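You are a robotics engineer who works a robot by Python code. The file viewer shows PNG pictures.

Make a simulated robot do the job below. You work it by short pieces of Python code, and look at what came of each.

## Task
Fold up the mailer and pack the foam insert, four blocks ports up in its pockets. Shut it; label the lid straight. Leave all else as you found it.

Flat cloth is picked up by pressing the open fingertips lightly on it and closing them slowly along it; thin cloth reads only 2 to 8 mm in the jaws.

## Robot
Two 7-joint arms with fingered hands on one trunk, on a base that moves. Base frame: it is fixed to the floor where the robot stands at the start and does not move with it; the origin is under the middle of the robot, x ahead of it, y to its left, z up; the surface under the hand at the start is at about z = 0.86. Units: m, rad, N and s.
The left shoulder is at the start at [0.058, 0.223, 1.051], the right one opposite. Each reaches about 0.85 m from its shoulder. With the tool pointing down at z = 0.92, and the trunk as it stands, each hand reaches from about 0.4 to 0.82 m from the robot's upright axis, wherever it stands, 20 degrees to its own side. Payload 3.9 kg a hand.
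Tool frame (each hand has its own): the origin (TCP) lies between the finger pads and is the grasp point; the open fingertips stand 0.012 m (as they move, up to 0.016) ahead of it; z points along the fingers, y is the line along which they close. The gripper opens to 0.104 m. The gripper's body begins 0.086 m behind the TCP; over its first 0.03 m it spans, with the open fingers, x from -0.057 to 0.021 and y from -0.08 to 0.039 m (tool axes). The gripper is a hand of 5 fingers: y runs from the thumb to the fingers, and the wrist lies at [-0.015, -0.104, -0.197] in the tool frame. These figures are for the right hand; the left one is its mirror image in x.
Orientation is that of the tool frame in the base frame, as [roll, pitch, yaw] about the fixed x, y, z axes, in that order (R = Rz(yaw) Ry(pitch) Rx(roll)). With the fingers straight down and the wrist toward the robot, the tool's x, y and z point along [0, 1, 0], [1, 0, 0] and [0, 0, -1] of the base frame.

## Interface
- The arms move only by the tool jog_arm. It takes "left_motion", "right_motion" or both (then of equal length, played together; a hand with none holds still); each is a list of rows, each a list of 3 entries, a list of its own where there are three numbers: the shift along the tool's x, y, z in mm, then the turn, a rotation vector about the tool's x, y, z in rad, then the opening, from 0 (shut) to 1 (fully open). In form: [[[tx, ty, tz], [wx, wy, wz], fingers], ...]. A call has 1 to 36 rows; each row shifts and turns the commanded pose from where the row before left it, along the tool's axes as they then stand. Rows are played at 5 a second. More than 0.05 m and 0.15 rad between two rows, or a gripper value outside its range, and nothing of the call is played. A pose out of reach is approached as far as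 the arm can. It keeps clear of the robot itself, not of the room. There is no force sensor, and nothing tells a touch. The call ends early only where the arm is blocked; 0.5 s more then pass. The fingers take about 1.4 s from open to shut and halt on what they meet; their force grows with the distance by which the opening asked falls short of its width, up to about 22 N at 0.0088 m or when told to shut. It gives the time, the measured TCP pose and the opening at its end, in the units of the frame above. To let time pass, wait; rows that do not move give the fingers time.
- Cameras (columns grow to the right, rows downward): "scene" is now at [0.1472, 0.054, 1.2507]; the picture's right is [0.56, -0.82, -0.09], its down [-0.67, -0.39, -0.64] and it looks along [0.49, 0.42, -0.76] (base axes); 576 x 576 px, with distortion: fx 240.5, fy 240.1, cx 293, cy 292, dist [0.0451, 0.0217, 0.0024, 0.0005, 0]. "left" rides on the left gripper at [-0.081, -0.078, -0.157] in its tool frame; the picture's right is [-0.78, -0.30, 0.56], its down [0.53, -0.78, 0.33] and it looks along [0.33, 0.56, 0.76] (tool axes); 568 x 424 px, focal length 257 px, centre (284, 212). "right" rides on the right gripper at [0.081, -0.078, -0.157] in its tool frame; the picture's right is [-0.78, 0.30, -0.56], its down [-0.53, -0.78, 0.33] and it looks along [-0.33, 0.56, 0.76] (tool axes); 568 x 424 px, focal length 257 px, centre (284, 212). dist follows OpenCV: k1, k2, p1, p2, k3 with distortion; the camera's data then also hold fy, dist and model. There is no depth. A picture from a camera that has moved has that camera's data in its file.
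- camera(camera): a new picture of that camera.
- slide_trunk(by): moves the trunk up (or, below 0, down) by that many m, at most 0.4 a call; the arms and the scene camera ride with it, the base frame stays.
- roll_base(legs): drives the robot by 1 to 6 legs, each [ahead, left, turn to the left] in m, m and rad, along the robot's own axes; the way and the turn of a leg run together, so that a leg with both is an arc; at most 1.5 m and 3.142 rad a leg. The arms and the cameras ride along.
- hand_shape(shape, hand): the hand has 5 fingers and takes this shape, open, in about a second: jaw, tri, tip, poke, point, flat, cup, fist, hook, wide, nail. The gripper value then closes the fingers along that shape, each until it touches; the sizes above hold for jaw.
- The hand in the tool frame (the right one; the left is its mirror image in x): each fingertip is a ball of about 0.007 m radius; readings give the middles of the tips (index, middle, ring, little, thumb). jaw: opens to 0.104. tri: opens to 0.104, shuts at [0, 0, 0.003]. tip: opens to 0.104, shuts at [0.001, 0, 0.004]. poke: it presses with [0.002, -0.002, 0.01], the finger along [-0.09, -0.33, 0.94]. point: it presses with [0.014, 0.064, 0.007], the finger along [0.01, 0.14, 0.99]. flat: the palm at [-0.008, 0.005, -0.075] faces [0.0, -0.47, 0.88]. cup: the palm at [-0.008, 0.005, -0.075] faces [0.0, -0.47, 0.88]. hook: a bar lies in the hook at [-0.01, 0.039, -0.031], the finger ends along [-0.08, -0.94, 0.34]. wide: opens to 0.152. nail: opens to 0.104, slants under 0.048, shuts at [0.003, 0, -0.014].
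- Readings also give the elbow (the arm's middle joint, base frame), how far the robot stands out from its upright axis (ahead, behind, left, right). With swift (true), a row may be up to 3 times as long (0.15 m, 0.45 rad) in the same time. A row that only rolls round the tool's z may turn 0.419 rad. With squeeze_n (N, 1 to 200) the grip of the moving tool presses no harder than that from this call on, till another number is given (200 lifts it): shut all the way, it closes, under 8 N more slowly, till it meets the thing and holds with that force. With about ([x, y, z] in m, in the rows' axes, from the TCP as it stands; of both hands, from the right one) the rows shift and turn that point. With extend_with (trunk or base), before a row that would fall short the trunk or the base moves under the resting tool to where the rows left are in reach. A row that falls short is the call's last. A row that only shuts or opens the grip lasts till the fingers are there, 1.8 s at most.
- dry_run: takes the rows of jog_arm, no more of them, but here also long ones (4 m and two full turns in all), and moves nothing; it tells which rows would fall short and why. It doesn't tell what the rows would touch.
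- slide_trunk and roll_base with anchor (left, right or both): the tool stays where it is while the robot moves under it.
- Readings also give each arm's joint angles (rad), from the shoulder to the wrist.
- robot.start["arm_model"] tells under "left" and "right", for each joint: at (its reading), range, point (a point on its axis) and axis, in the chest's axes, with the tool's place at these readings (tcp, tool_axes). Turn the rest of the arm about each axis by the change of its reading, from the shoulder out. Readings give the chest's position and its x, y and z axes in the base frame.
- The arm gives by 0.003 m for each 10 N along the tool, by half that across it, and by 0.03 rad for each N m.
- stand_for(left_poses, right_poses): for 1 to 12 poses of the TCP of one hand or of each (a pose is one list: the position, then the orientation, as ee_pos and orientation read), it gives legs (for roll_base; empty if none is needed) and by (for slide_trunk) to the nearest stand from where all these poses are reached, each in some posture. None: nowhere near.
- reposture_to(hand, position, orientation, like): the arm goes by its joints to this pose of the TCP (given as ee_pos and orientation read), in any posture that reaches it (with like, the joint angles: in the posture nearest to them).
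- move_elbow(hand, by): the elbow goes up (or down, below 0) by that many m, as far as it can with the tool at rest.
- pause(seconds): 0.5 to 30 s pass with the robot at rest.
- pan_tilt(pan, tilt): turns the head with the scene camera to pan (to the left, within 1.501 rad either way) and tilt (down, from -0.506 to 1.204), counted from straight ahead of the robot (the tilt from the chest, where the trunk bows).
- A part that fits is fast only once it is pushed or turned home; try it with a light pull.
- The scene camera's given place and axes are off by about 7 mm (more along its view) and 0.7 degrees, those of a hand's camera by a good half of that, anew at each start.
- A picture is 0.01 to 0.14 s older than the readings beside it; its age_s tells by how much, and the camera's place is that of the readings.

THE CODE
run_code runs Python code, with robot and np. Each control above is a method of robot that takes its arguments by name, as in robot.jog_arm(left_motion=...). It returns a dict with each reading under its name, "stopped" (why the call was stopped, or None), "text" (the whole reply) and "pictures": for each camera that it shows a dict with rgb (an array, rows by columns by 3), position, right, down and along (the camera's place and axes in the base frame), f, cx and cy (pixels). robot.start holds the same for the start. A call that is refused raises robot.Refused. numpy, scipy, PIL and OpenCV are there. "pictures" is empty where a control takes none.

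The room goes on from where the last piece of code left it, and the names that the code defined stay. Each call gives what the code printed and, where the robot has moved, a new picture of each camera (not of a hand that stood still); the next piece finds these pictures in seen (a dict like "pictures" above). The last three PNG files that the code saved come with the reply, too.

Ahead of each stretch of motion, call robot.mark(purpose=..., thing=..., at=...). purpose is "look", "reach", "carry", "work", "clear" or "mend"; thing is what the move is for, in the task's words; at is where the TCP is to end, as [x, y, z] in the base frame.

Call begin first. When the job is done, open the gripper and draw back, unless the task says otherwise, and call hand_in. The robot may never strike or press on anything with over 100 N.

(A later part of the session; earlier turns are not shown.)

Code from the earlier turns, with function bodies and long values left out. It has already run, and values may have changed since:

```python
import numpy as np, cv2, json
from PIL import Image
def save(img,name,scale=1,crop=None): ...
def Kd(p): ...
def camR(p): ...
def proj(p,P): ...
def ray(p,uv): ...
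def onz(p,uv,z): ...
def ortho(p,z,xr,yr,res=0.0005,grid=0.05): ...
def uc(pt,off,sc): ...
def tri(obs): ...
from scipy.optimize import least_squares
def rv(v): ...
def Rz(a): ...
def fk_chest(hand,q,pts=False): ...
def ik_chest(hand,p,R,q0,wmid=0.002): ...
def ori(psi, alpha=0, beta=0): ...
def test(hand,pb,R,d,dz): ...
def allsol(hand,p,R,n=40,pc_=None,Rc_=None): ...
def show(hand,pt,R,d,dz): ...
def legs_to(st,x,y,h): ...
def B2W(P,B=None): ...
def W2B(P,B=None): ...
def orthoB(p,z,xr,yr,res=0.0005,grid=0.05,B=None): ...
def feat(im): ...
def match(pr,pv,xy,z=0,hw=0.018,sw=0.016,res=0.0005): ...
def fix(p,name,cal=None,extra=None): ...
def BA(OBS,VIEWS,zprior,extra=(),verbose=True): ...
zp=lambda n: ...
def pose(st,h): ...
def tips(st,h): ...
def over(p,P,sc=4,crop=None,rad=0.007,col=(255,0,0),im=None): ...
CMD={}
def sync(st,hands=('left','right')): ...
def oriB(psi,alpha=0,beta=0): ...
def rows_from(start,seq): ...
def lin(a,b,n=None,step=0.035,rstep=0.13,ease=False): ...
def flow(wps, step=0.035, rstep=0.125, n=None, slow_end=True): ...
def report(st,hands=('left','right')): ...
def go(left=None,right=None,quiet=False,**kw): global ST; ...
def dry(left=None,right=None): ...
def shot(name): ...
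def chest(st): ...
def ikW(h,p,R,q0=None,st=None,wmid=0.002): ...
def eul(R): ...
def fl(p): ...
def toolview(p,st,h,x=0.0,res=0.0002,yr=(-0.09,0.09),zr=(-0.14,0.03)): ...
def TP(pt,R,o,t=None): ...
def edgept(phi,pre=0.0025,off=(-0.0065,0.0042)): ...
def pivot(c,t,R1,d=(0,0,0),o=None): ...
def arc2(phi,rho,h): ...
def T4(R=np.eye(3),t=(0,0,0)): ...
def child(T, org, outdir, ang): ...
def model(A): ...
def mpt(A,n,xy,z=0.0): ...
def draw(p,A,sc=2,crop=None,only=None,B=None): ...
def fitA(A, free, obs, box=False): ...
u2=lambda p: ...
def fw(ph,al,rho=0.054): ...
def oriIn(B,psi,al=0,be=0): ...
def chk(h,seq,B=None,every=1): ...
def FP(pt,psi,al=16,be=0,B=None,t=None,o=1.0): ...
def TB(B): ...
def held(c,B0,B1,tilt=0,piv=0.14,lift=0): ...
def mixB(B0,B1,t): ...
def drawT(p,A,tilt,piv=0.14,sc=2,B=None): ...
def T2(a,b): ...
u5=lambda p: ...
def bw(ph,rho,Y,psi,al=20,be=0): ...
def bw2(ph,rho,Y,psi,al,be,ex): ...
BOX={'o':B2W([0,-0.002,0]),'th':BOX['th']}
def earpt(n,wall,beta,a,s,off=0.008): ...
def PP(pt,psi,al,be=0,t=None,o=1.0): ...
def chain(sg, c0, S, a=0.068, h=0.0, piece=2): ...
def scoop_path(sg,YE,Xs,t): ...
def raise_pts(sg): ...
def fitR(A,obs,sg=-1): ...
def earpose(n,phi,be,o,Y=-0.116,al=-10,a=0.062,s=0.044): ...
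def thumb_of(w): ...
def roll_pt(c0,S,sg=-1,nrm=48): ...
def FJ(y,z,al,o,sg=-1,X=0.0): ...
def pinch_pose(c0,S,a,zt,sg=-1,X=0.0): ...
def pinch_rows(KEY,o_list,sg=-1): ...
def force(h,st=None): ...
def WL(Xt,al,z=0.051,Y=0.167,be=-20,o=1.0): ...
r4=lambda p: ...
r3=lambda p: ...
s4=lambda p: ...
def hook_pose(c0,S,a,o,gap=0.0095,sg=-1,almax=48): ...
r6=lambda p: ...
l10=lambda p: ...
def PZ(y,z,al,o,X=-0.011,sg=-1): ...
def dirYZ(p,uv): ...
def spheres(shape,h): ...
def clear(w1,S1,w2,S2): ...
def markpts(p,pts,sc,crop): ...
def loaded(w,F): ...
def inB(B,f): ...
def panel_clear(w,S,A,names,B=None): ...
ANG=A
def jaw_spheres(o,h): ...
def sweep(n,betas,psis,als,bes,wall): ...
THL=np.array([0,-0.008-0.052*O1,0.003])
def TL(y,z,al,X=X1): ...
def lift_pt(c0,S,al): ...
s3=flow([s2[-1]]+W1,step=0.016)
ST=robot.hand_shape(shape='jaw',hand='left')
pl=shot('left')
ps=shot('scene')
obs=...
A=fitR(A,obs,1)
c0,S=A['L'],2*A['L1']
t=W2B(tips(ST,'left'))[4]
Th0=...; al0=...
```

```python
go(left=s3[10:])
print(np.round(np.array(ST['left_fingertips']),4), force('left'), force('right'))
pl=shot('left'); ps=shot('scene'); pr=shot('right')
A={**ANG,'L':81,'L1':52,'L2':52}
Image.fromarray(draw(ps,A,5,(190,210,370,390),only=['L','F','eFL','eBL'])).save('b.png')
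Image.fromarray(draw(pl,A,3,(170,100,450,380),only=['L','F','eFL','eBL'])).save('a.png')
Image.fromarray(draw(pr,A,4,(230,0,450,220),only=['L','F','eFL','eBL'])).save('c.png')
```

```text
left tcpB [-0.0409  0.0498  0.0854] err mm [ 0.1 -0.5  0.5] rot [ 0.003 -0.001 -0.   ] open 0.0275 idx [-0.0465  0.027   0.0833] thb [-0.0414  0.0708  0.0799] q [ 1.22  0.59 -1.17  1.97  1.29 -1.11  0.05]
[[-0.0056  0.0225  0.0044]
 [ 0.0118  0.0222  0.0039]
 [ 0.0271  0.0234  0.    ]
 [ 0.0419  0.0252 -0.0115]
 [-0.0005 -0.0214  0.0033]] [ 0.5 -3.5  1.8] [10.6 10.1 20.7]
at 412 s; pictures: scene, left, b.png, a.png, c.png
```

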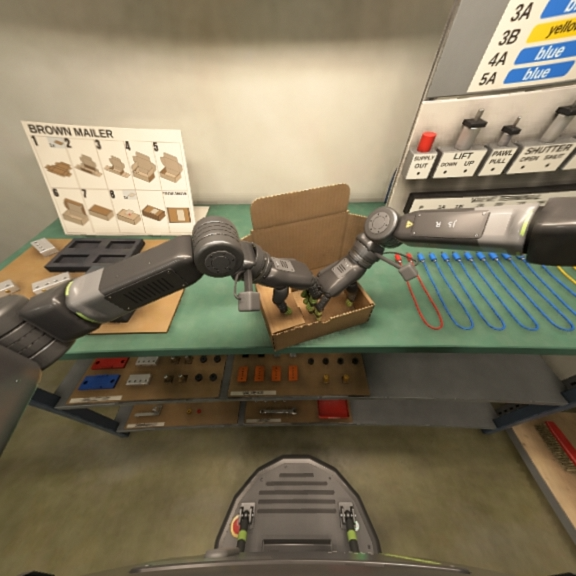

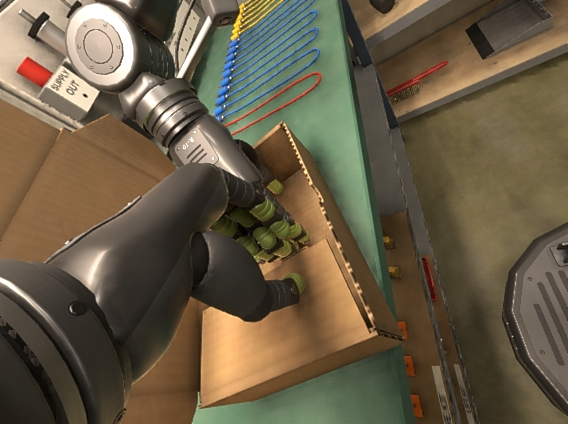

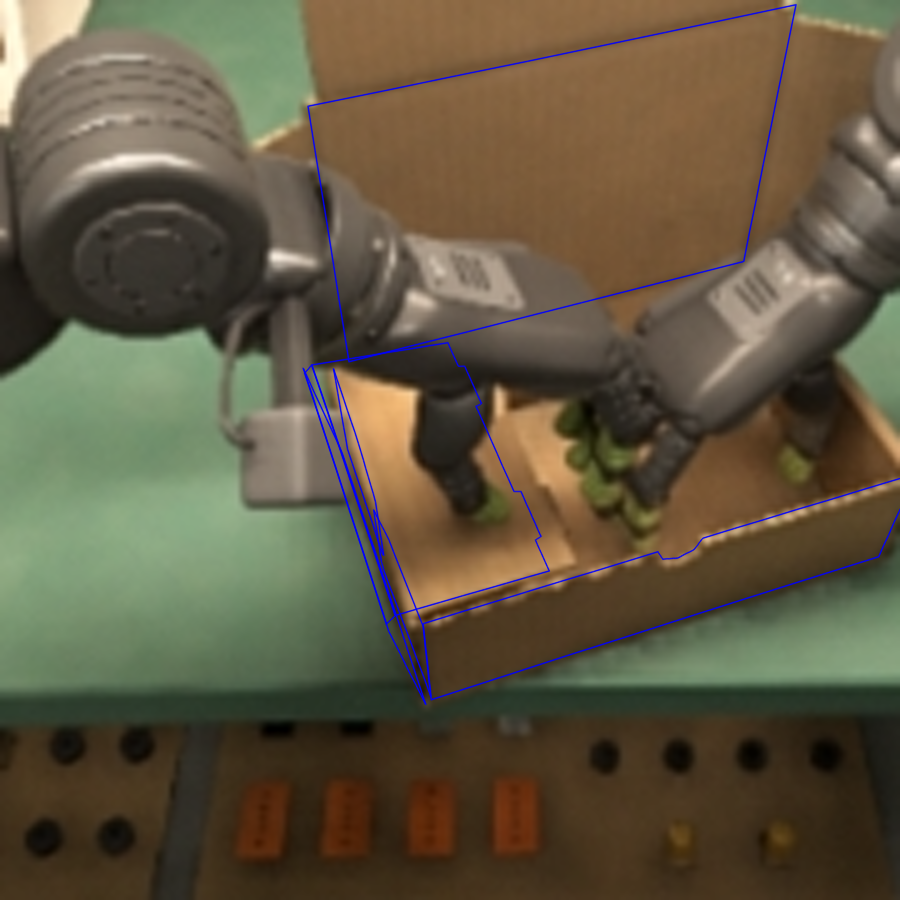

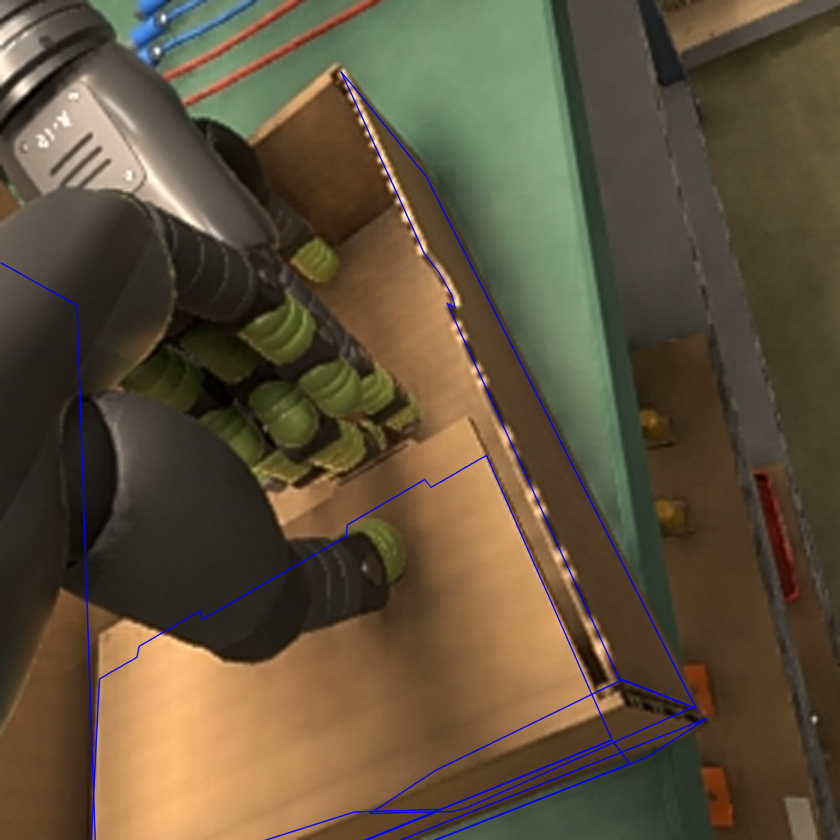

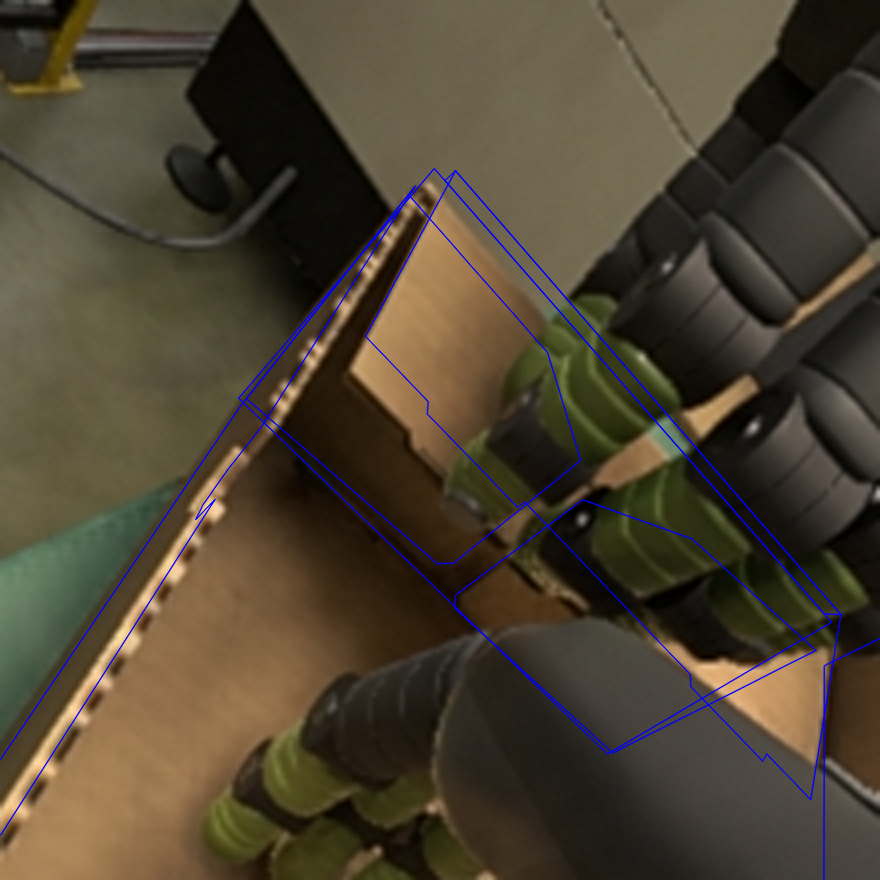

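```python
obs=[(pl,'L2',(0.068,0.072),-0.001,uc((471,418),(170,100),3)),(pl,'L2',(0.068,-0.072),-0.001,uc((100,634),(170,100),3)),
(ps,'L2',(0.068,0.072),-0.001,uc((576,566),(190,210),5)),(pr,'L2',(0.068,0.072),-0.001,uc((349,372),(230,0),4))]
A=fitR(A,obs,1)
c0,S=A['L'],2*A['L1']
for a in (0.04,0.045,0.05): print(a,chain(1,c0,S,a,0.008))
SLo=jaw_spheres(0.3,'left'); SRo=jaw_spheres(0.75,'right')
wr=list(pose(ST,'right'))+[0.75]
print(clear(CMD['left'],SLo,wr,SRo))
for (c,s_,al) in [(90,105,10),(89,115,15),(88,125,20)]:
    pt=chain(1,c,s_,0.045,0.008); w=TL(pt[0],pt[1],al); print(pt,clear(w,SLo,wr,SRo), panel_clear(w,SLo,{**A,'L':c,'L1':s_/2,'L2':s_/2},['L','L1','L2','F','LID']))
```

```text
c0,S [91.1 95.7] res [-0.4 -1.  -0.3  1.5  0.1 -0.6 -1.3 -0.4]
0.04 [0.0715 0.0798]
0.045 [0.0665 0.0792]
0.05 [0.0615 0.0786]
0.024395581945324485
[0.0677 0.0724] 0.018276318986584363 {'L': 0.0332, 'L1': 0.0272, 'L2': -0.0003, 'F': 0.0244, 'LID': 0.054}
[0.0699 0.065 ] 0.018579267650735858 {'L': 0.0254, 'L1': 0.0195, 'L2': -0.0004, 'F': 0.0237, 'LID': 0.0541}
[0.0731 0.0578] 0.020729096258396473 {'L': 0.0159, 'L1': 0.0099, 'L2': -0.0006, 'F': 0.0233, 'LID': 0.0543}
at 412 s; pictures: none, as the robot has not moved
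```

```python
sp=[]
for (c,s_,al,a) in [(90,105,10,0.041),(89,115,14,0.040),(88,124,18,0.039)]:
    pt=chain(1,c,s_,a,0.008); sp.append(TL(pt[0],pt[1],al))
def THP(y,z,al,o,X): 
    R=oriB(-90,al); return [B2W((X,y,z))-R@np.array([0,-0.008-0.052*o,0.003]),R,o]
W=[sp[-1]]
for (c,s_,al,a,h,o,X) in [(80,106,22,0.041,0.010,0.3,-0.041),(66,88,30,0.043,0.014,0.3,-0.040),(52,70,38,0.045,0.020,0.38,-0.032)]:
    pt=chain(1,c,s_,a,h); W.append(THP(pt[0],pt[1],al,o,X)); print(pt)
W.append(FJ(0.150,0.155,43,0.5,1,0.0)); W.append(FJ(0.172,0.136,45,0.5,1,0.0))
rel=flow(W,step=0.028)
for w in rel: print(np.round(W2B(w[0]+w[1]@np.array([0.011,0.0075+0.052*w[2],0.004])),3),np.round(thumb_of(w),3),round(w[2],2))
dry(left=sp+rel)
```

```text
[0.0843 0.0817]
[0.1121 0.1037]
[0.1548 0.1125]
[-0.03   0.039  0.095] [-0.041  0.083  0.079] 0.3
[-0.03   0.056  0.116] [-0.041  0.099  0.096] 0.3
[-0.028  0.079  0.131] [-0.039  0.121  0.107] 0.32
[-0.023  0.103  0.143] [-0.034  0.147  0.113] 0.36
[-0.013  0.126  0.15 ] [-0.024  0.173  0.112] 0.42
[-0.     0.147  0.154] [-0.011  0.197  0.111] 0.49
[-0.     0.164  0.147] [-0.011  0.213  0.101] 0.5
[-0.     0.172  0.136] [-0.011  0.221  0.089] 0.5
every row is in reach
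left fingertips at the last pose, as now bent (base frame): [[0.368, -0.01, 0.988], [0.382, 0.0, 0.988], [0.394, 0.011, 0.991], [0.403, 0.025, 1.001], [0.355, 0.021, 0.957]]
at 412 s; pictures: scene
```

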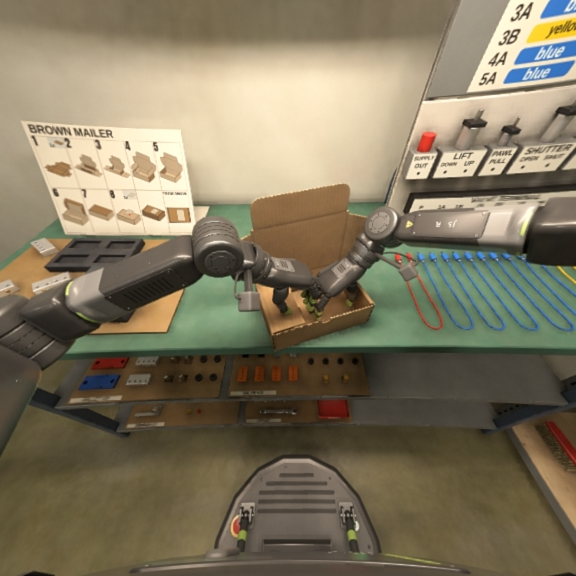

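```python
go(left=sp)
pl=shot('left'); save(pl['rgb'],'c.png',3,(170,100,450,380))
ST=robot.pause(seconds=4)
go(left=rel)
pl=shot('left'); ps=shot('scene'); pr=shot('right')
A={**ANG,'L':50,'L1':35,'L2':35}
Image.fromarray(draw(ps,A,5,(170,210,350,390),only=['L','F','eFL','eBL'])).save('b.png')
Image.fromarray(draw(pl,A,3,(170,100,450,380),only=['L','F','eFL','eBL'])).save('a.png')
Image.fromarray(draw(pr,A,4,(230,0,450,220),only=['L','F','eFL','eBL'])).save('c.png')
```

```text
left tcpB [-0.0396  0.0553  0.0722] err mm [ 1.4 -1.2  0.3] rot [ 0.003 -0.001  0.002] open 0.0299 idx [-0.0451  0.0325  0.0749] thb [-0.0393  0.0739  0.0627] q [ 1.06  0.7  -1.11  2.04  1.26 -0.86 -0.05]
left tcpB [-0.0109  0.2003  0.1149] err mm [ 0.1  1.8 -0.2] rot [-0.003 -0.     0.004] open 0.0506 idx [-0.0169  0.1749  0.1361] thb [-0.011   0.2225  0.0886] q [ 0.38  1.14 -0.49  2.06  2.37 -0.62 -1.23]
at 419 s; pictures: scene, left, b.png, a.png, c.png
```

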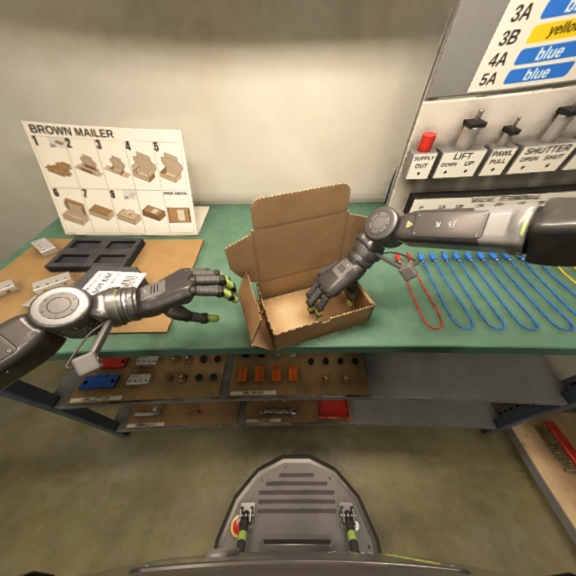

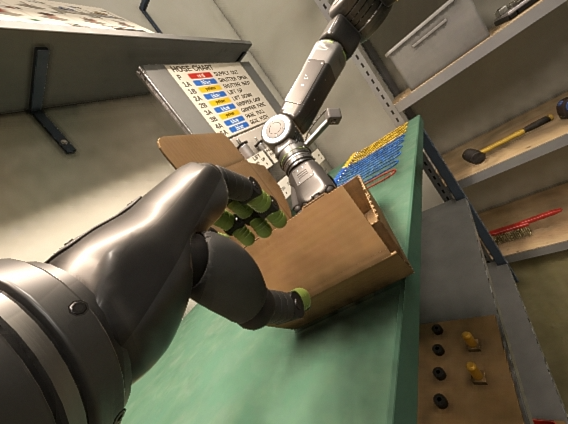

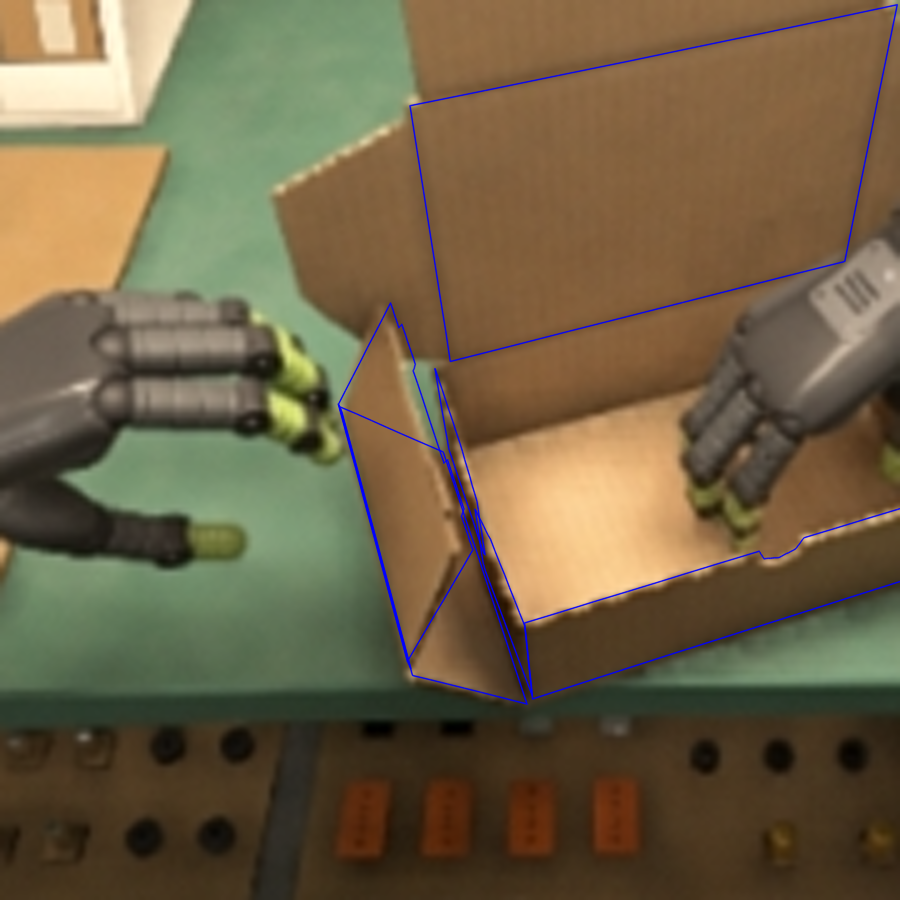

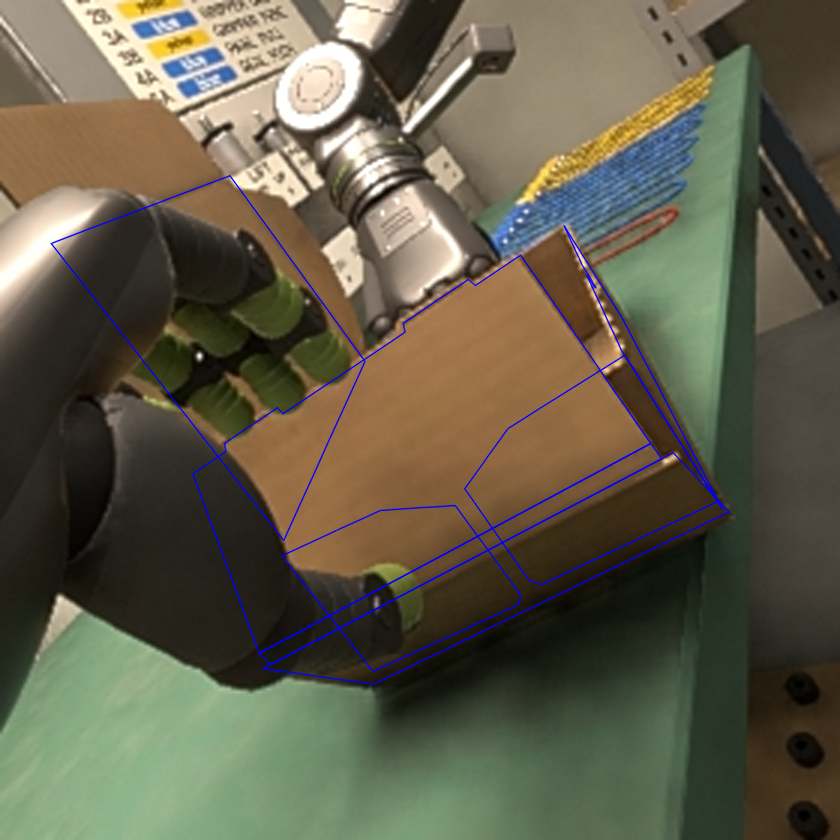

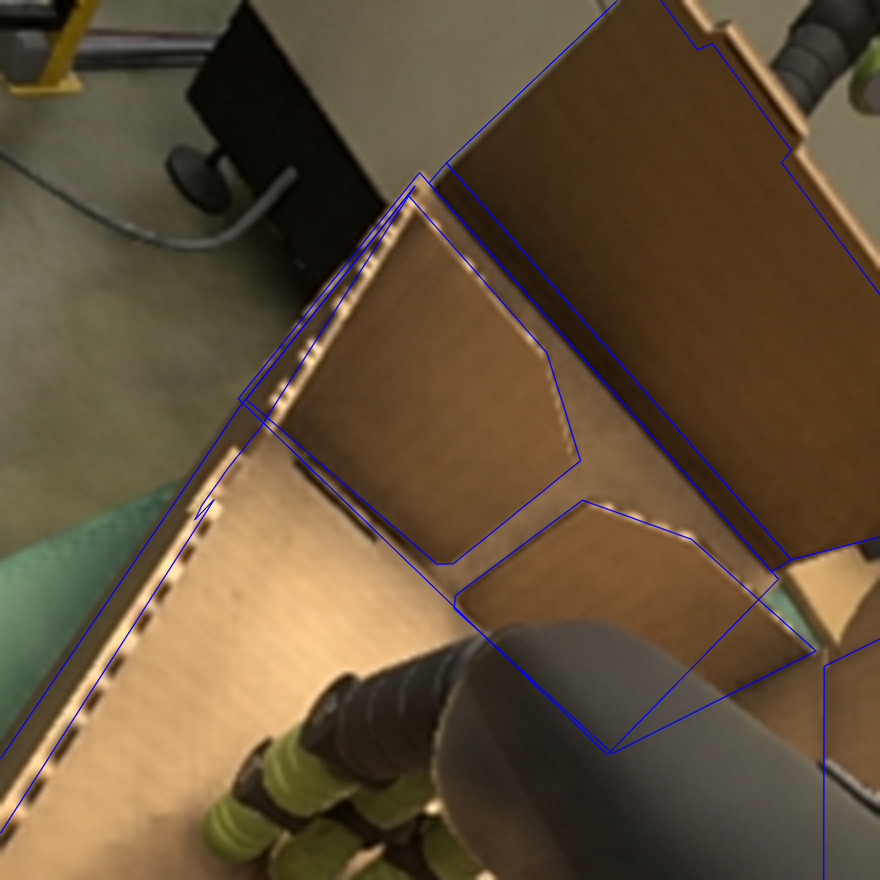

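```python
obs=[(pl,'L2',(0.068,0.072),-0.001,uc((519,259),(170,100),3)),(ps,'L2',(0.068,0.072),0.0,uc((458,548),(170,210),5)),(ps,'L2',(0.068,-0.072),0.0,uc((388,308),(170,210),5)),
(pr,'L2',(0.071,0.054),0.0,uc((728,25),(230,0),4)),(pr,'L2',(0.071,0.028),0.0,uc((806,133),(230,0),4)),(pl,'L',(0.0705,0.078),0,uc((675,455),(170,100),3))]
A=fitR(A,obs,1); c0,S=A['L'],2*A['L1']
H=[hook_pose(c,s_,a,0.5,0.0095,1) for c,s_,a in [(c0,S,0.053),(53,80,0.052),(60,92,0.051),(70,99,0.050),(79,105,0.049),(87,112,0.0475)]]
KEY=np.array([(87,112,.0475,0.036),(88,125,.0465,.033),(88.5,140,.0455,.032),(89,155,.0445,.030),(89.5,168,.0435,.028),(90,177,.043,.027)])
print(thumb_of(H[-1]))
KEY[0,3]=thumb_of(H[-1])[2]
ol=np.arange(0.455,0.09,-0.04)
PRw=pinch_rows(KEY,ol,1)
hk=flow([CMD['left']]+H,step=0.018)
print(len(hk)); dry(left=hk+PRw)
wr=list(pose(ST,'right'))+[0.75]
print([round(clear(w,jaw_spheres(w[2],'left'),wr,SRo),3) for w in hk+PRw])
```

```text
c0,S [49.4 66.3] res [-0.8 -2.   0.1  0.5 -2.  -1.2 -1.2  0.2 -1.3 -0.2 -0.3 -0.2]
(np.float64(49.43278264853536), np.float64(66.27584163576842)) [0.149 0.113] [0.1942 0.0629] 48.0 0.0184
(53, 80) [0.1306 0.1081] [0.1758 0.058 ] 48.0 0.0126
(60, 92) [0.1104 0.1002] [0.1579 0.0523] 45.25 0.0096
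(70, 99) [0.0916 0.0913] [0.1461 0.0513] 36.25 0.0096
(79, 105) [0.078  0.0807] [0.1363 0.0467] 30.25 0.0095
(87, 112) [0.0693 0.0685] [0.1295 0.0379] 27.0 0.0096
[-0.011   0.1301  0.0392]
[ 87.614  119.9825   0.0469   0.0354] al 24.8 o 0.455 [-0.011   0.1005  0.052 ]
[ 88.1078 128.2331   0.0463   0.0328] al 22.2 o 0.415 [-0.011   0.1013  0.0474]
[ 88.3271 134.812    0.0458   0.0323] al 18.9 o 0.375 [-0.011   0.1024  0.0448]
[ 88.5401 141.203    0.0454   0.0318] al 15.9 o 0.335 [-0.011   0.1036  0.0425]
[ 88.7469 147.406    0.045    0.031 ] al 13.6 o 0.295 [-0.011   0.1051  0.0402]
[ 88.9474 153.4211   0.0446   0.0302] al 11.5 o 0.255 [-0.011   0.1067  0.0382]
[ 89.1667 159.3333   0.0442   0.0293] al 10.0 o 0.215 [-0.011   0.1084  0.0365]
[ 89.386  165.0351   0.0437   0.0285] al 9.0 o 0.175 [-0.011   0.1102  0.035 ]
[ 89.6491 170.6842   0.0434   0.0277] al 8.2 o 0.135 [-0.011   0.112   0.0338]
[ 89.9624 176.3233   0.043    0.0271] al 7.7 o 0.095 [-0.011   0.1139  0.0328]
9
every row is in reach
left fingertips at the last pose, as now bent (base frame): [[0.422, -0.092, 0.893], [0.436, -0.083, 0.893], [0.449, -0.074, 0.897], [0.463, -0.066, 0.909], [0.39, -0.033, 0.885]]
[np.float64(0.162), np.float64(0.149), np.float64(0.134), np.float64(0.118), np.float64(0.102), np.float64(0.087), np.float64(0.072), np.float64(0.059), np.float64(0.052), np.float64(0.051), np.float64(0.052), np.float64(0.054), np.float64(0.056), np.float64(0.056), np.float64(0.057), np.float64(0.058), np.float64(0.059), np.float64(0.061), np.float64(0.063)]
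at 419 s; pictures: scene
```

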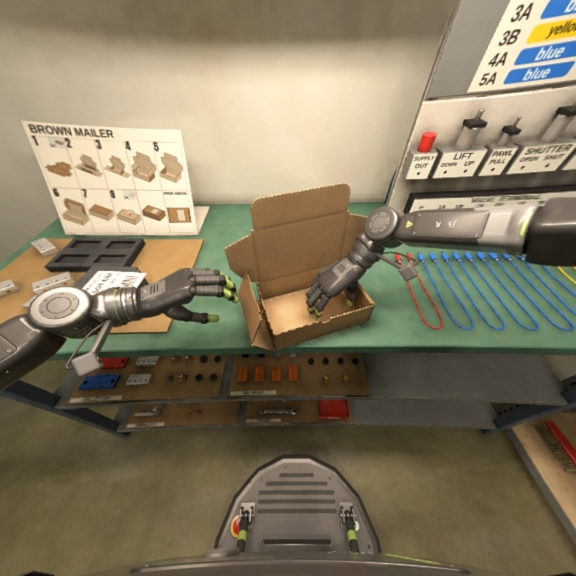

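```python
robot.mark(purpose='work',thing='mailer left side wall',at=[float(v) for v in PRw[-1][0]])
go(left=hk)
print(np.round(np.array(ST['left_fingertips']),4), force('left'), force('right'))
pl=shot('left'); ps=shot('scene'); pr=shot('right')
A={**ANG,'L':87,'L1':56,'L2':56}
Image.fromarray(draw(ps,A,5,(190,210,370,390),only=['L','F','eFL','eBL'])).save('b.png')
Image.fromarray(draw(pl,A,3,(170,100,450,380),only=['L','F'])).save('a.png')
Image.fromarray(draw(pr,A,4,(230,0,450,220),only=['L','F'])).save('c.png')
```

```text
left tcpB [-0.0096  0.1023  0.0565] err mm [ 1.4  1.3 -0.4] rot [ 0.003 -0.001  0.003] open 0.0515 idx [-0.0156  0.0715  0.0686] thb [-0.0096  0.1316  0.0385] q [ 0.97  0.91 -1.12  2.    1.58 -0.58 -0.45]
[[-0.0061  0.0329  0.0031]
 [ 0.0101  0.0329  0.005 ]
 [ 0.0273  0.0328  0.0005]
 [ 0.0428  0.0346 -0.0124]
 [ 0.     -0.0343  0.0028]] [ 9.6  8.4 -3.2] [11.3 11.2 20.7]
at 421 s; pictures: scene, left, b.png, a.png, c.png
```

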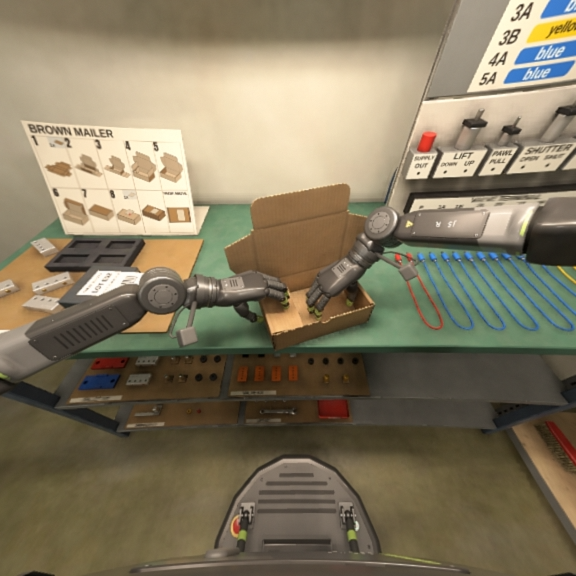

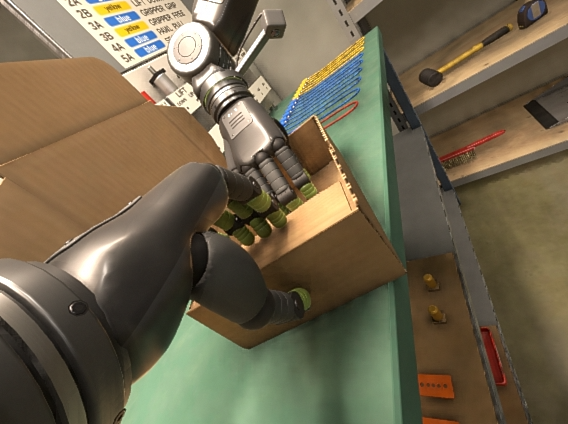

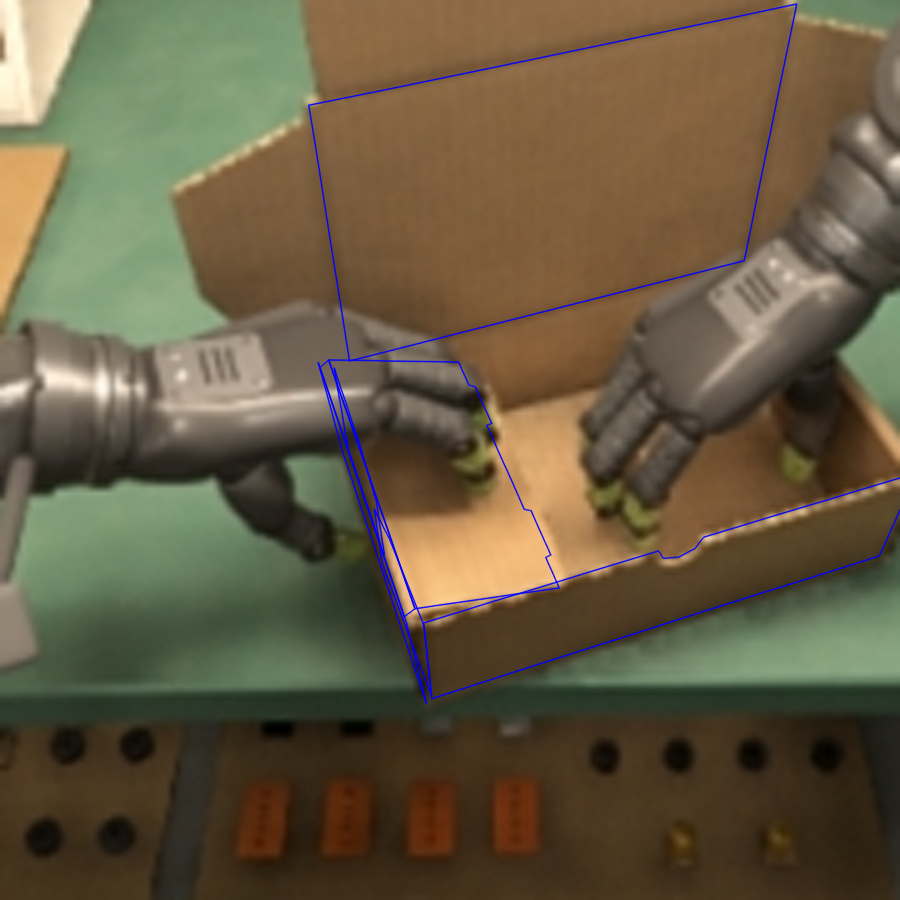

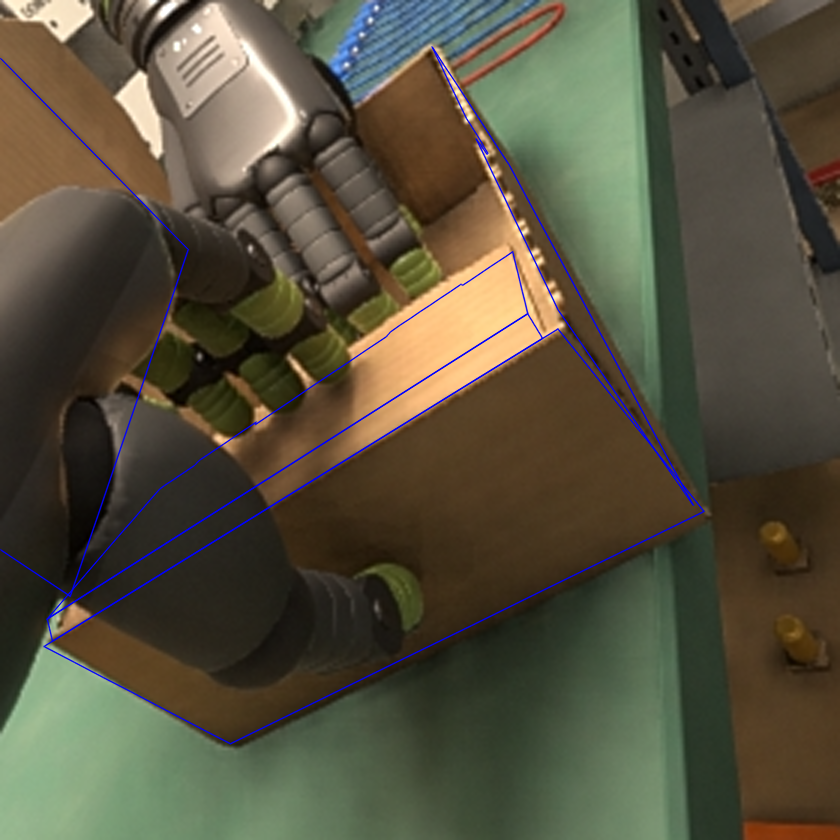

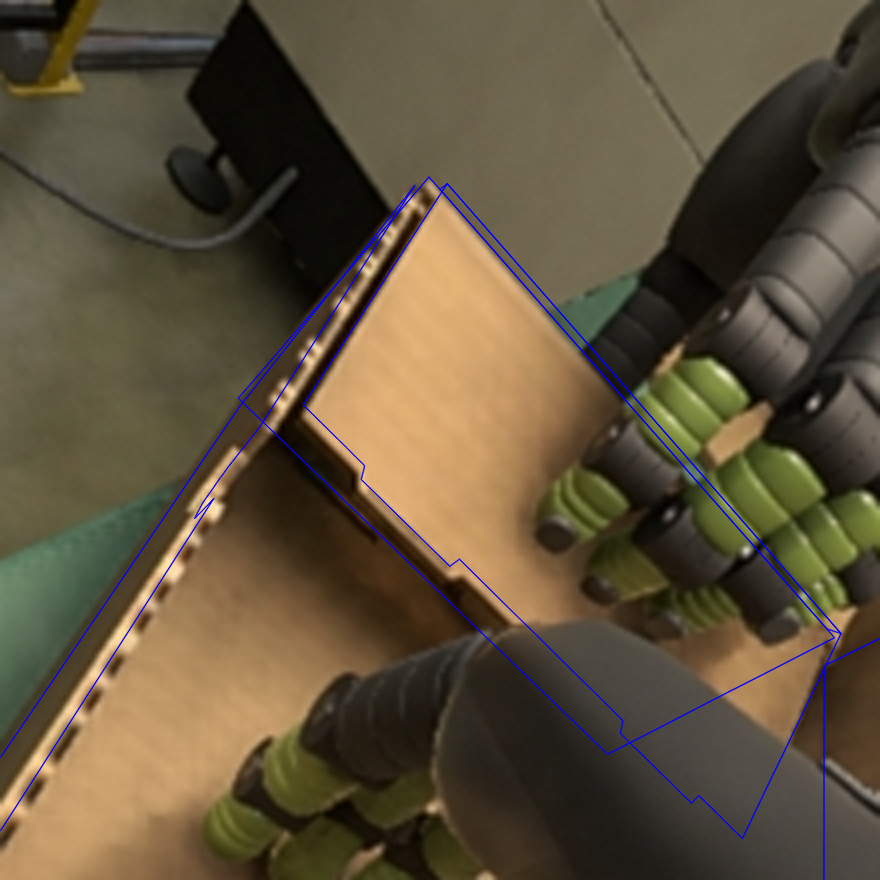

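```python
PRo=[[w[0]+Rz(BOX['th'])@np.array([0,-0.0005,0]),w[1],w[2]-0.015] for w in PRw]
go(left=PRo)
print(np.round(np.array(ST['left_fingertips']),4), force('left'), force('right'))
pl=shot('left'); ps=shot('scene'); pr=shot('right')
A={**ANG,'L':90,'L1':88,'L2':88}
Image.fromarray(draw(ps,A,5,(190,210,370,390),only=['L','F'])).save('b.png')
Image.fromarray(draw(pl,A,3,(170,100,450,380),only=['L','F'])).save('a.png')
Image.fromarray(draw(pr,A,5,(270,20,450,200),only=['L2','F','slot'])).save('c.png')
```

```text
left tcpB [-0.0092  0.1119  0.036 ] err mm [ 1.8 -1.5  3.2] rot [-0.001 -0.003  0.004] open 0.0247 idx [-0.0153  0.093   0.0342] thb [-0.009   0.1254  0.0313] q [ 1.13  0.81 -1.22  1.98  1.39 -0.91 -0.18]
[[-0.0062  0.0185  0.0043]
 [ 0.01    0.0198  0.0028]
 [ 0.0275  0.0219 -0.0003]
 [ 0.0422  0.0184 -0.0114]
 [ 0.0002 -0.014   0.0028]] [ 12.2 -11.3  11.6] [11.5 10.3 20.7]
at 424 s; pictures: scene, left, b.png, a.png, c.png
```

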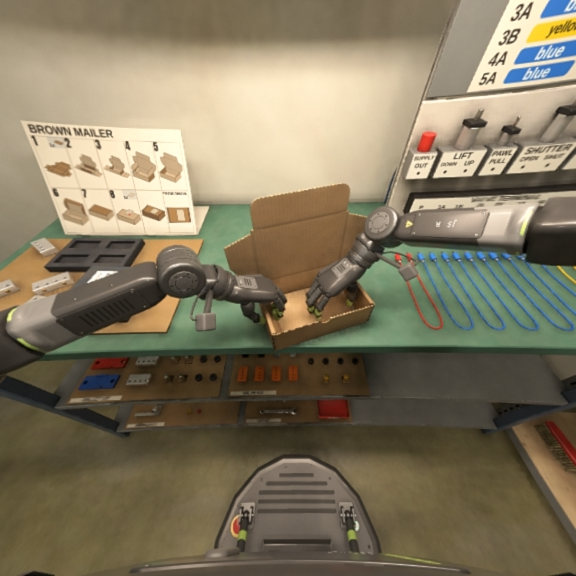

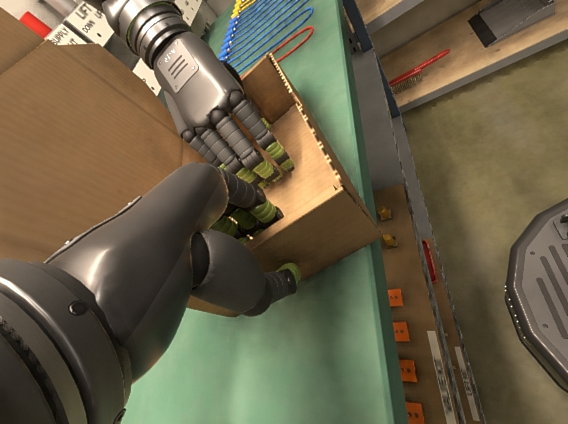

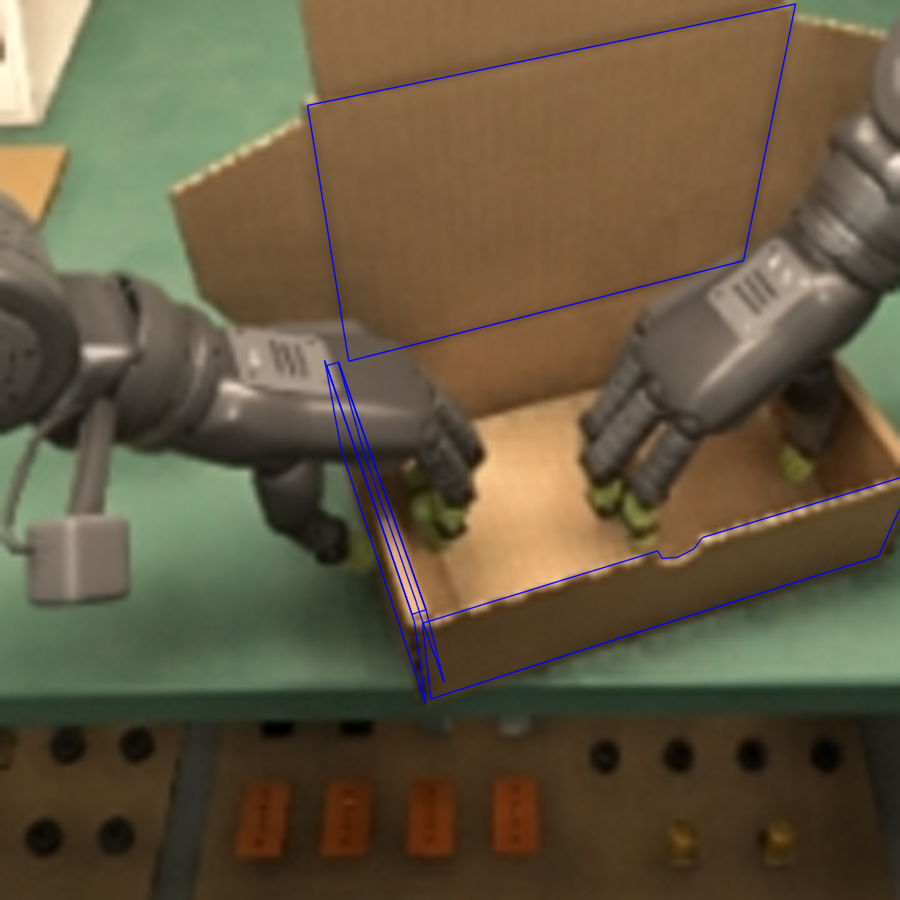

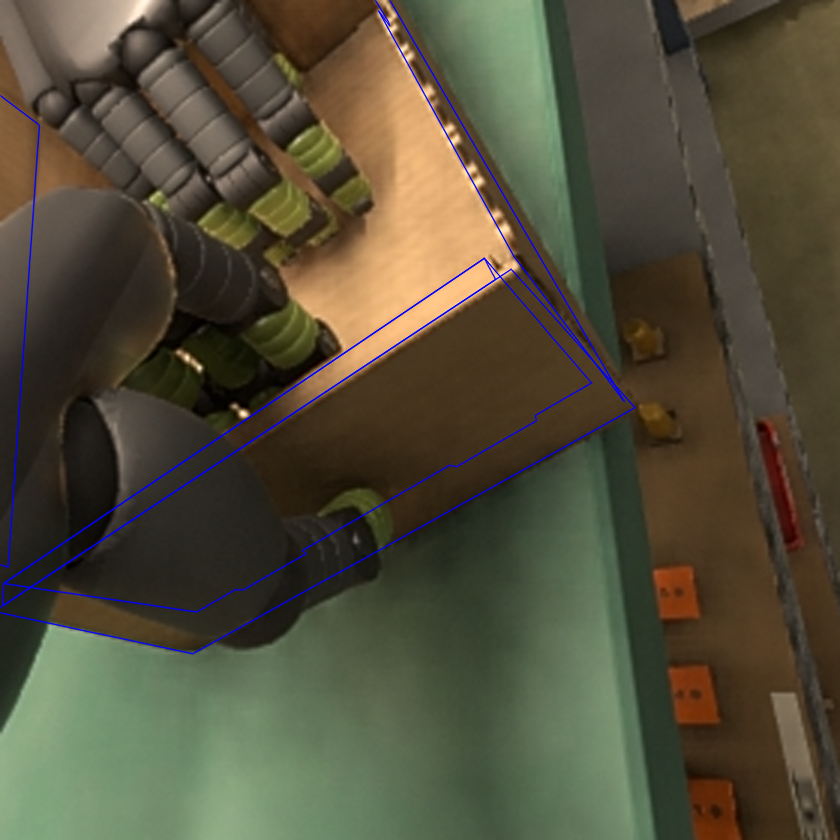

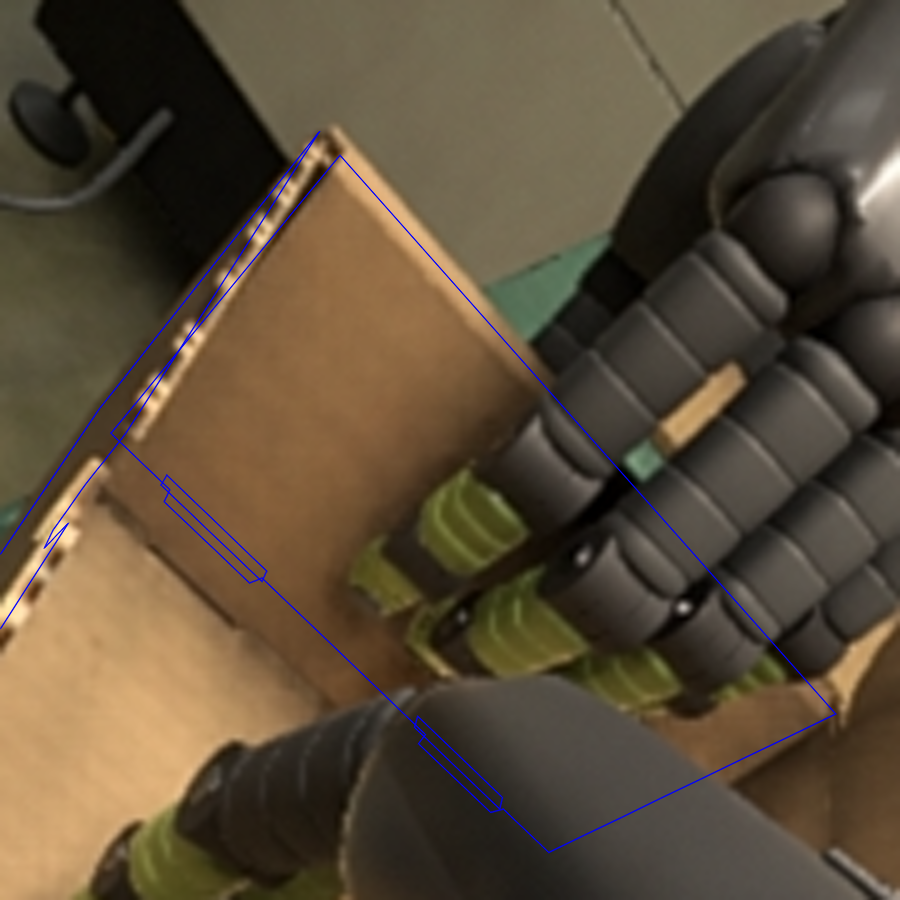

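```python
pr=shot('right'); pl=shot('left')
save(pr['rgb'],'c.png',8,(275,30,385,170))
save(pl['rgb'],'a.png',8,(290,160,400,270))
obs=[(pr,'L2',(0.068,0.072),-0.001,uc((103,487),(270,20),5)),(pr,'L2',(0.071,0.054),-0.001,uc((150,548),(270,20),5)),(pr,'L2',(0.071,0.028),-0.001,uc((235,628),(270,20),5))]
for o_ in obs:
    X=-o_[2][1]; c=W2B(pr['position']); d=ray(pr,np.array(o_[4]))
    d=np.array(d).reshape(-1)[-3:]; d=d@Rz(BOX['th']); print(c+d*(X-c[0])/d[0], c+d*(0.0035-c[2])/d[2])
```

```text
[-0.072   0.0516  0.034 ] [-0.067   0.094   0.0035]
[-0.054   0.0789  0.0115] [-0.052   0.0898  0.0035]
[-0.028   0.0865  0.0057] [-0.0271  0.0896  0.0035]
at 424 s; pictures: c.png, a.png
```

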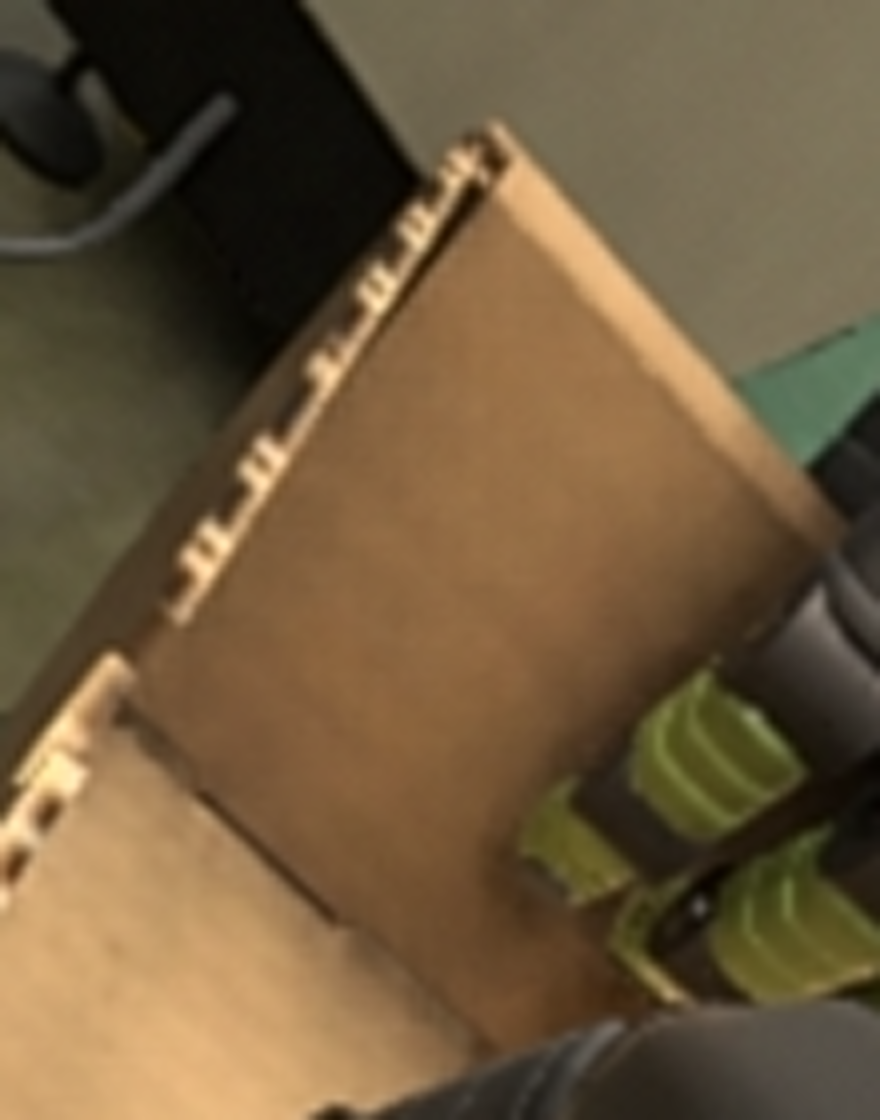

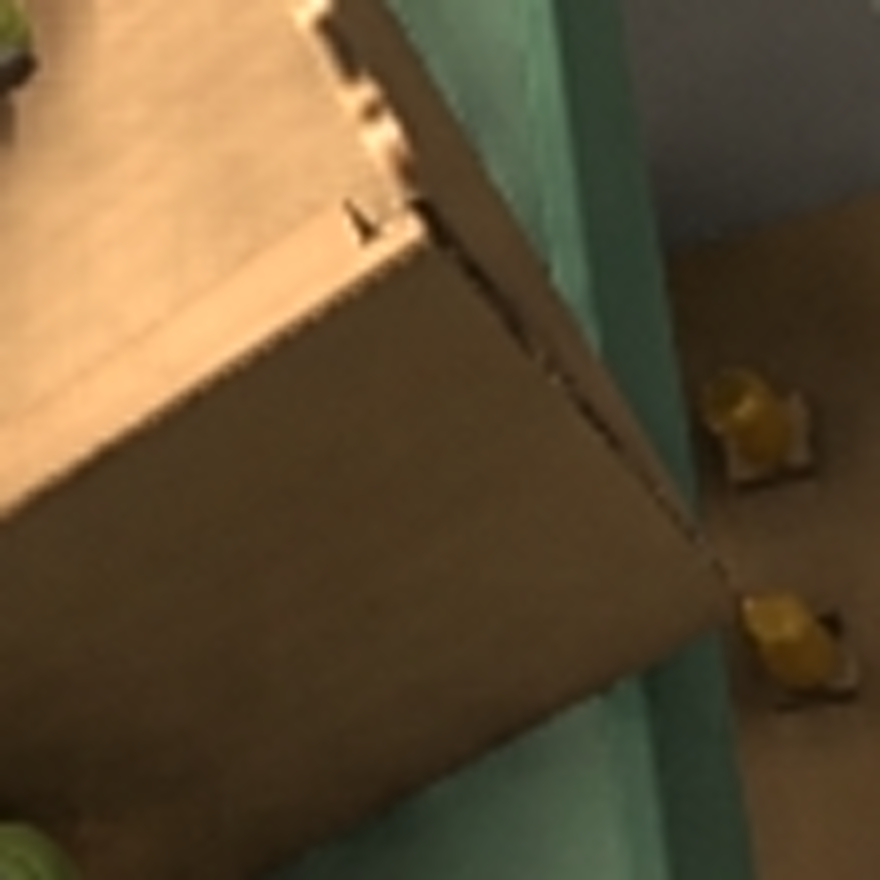

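```python
w=CMD['left']; w2=[w[0]+np.array([0,0,0.002]),w[1],0.0]
go(left=[w2,w2,w2],squeeze_n=200)
print(np.round(np.array(ST['left_fingertips']),4), force('left'), force('right'))
pl=shot('left'); pr=shot('right')
save(pr['rgb'],'c.png',8,(275,30,385,170))
save(pl['rgb'],'a.png',8,(290,160,400,270))
```

```text
left tcpB [-0.0109  0.1119  0.0351] err mm [ 0.1 -1.6  0.3] rot [-0.002 -0.001  0.002] open 0.0203 idx [-0.0165  0.0952  0.0326] thb [-0.0107  0.1253  0.0304] q [ 1.14  0.81 -1.22  1.98  1.39 -0.91 -0.18]
[[-0.0056  0.0162  0.0047]
 [ 0.0105  0.0185  0.0029]
 [ 0.0266  0.0177  0.0001]
 [ 0.0425  0.0154 -0.0124]
 [ 0.0002 -0.014   0.0028]] [  0.8 -10.6   1.8] [12.4 10.5 20.7]
at 425 s; pictures: scene, left, c.png, a.png
```

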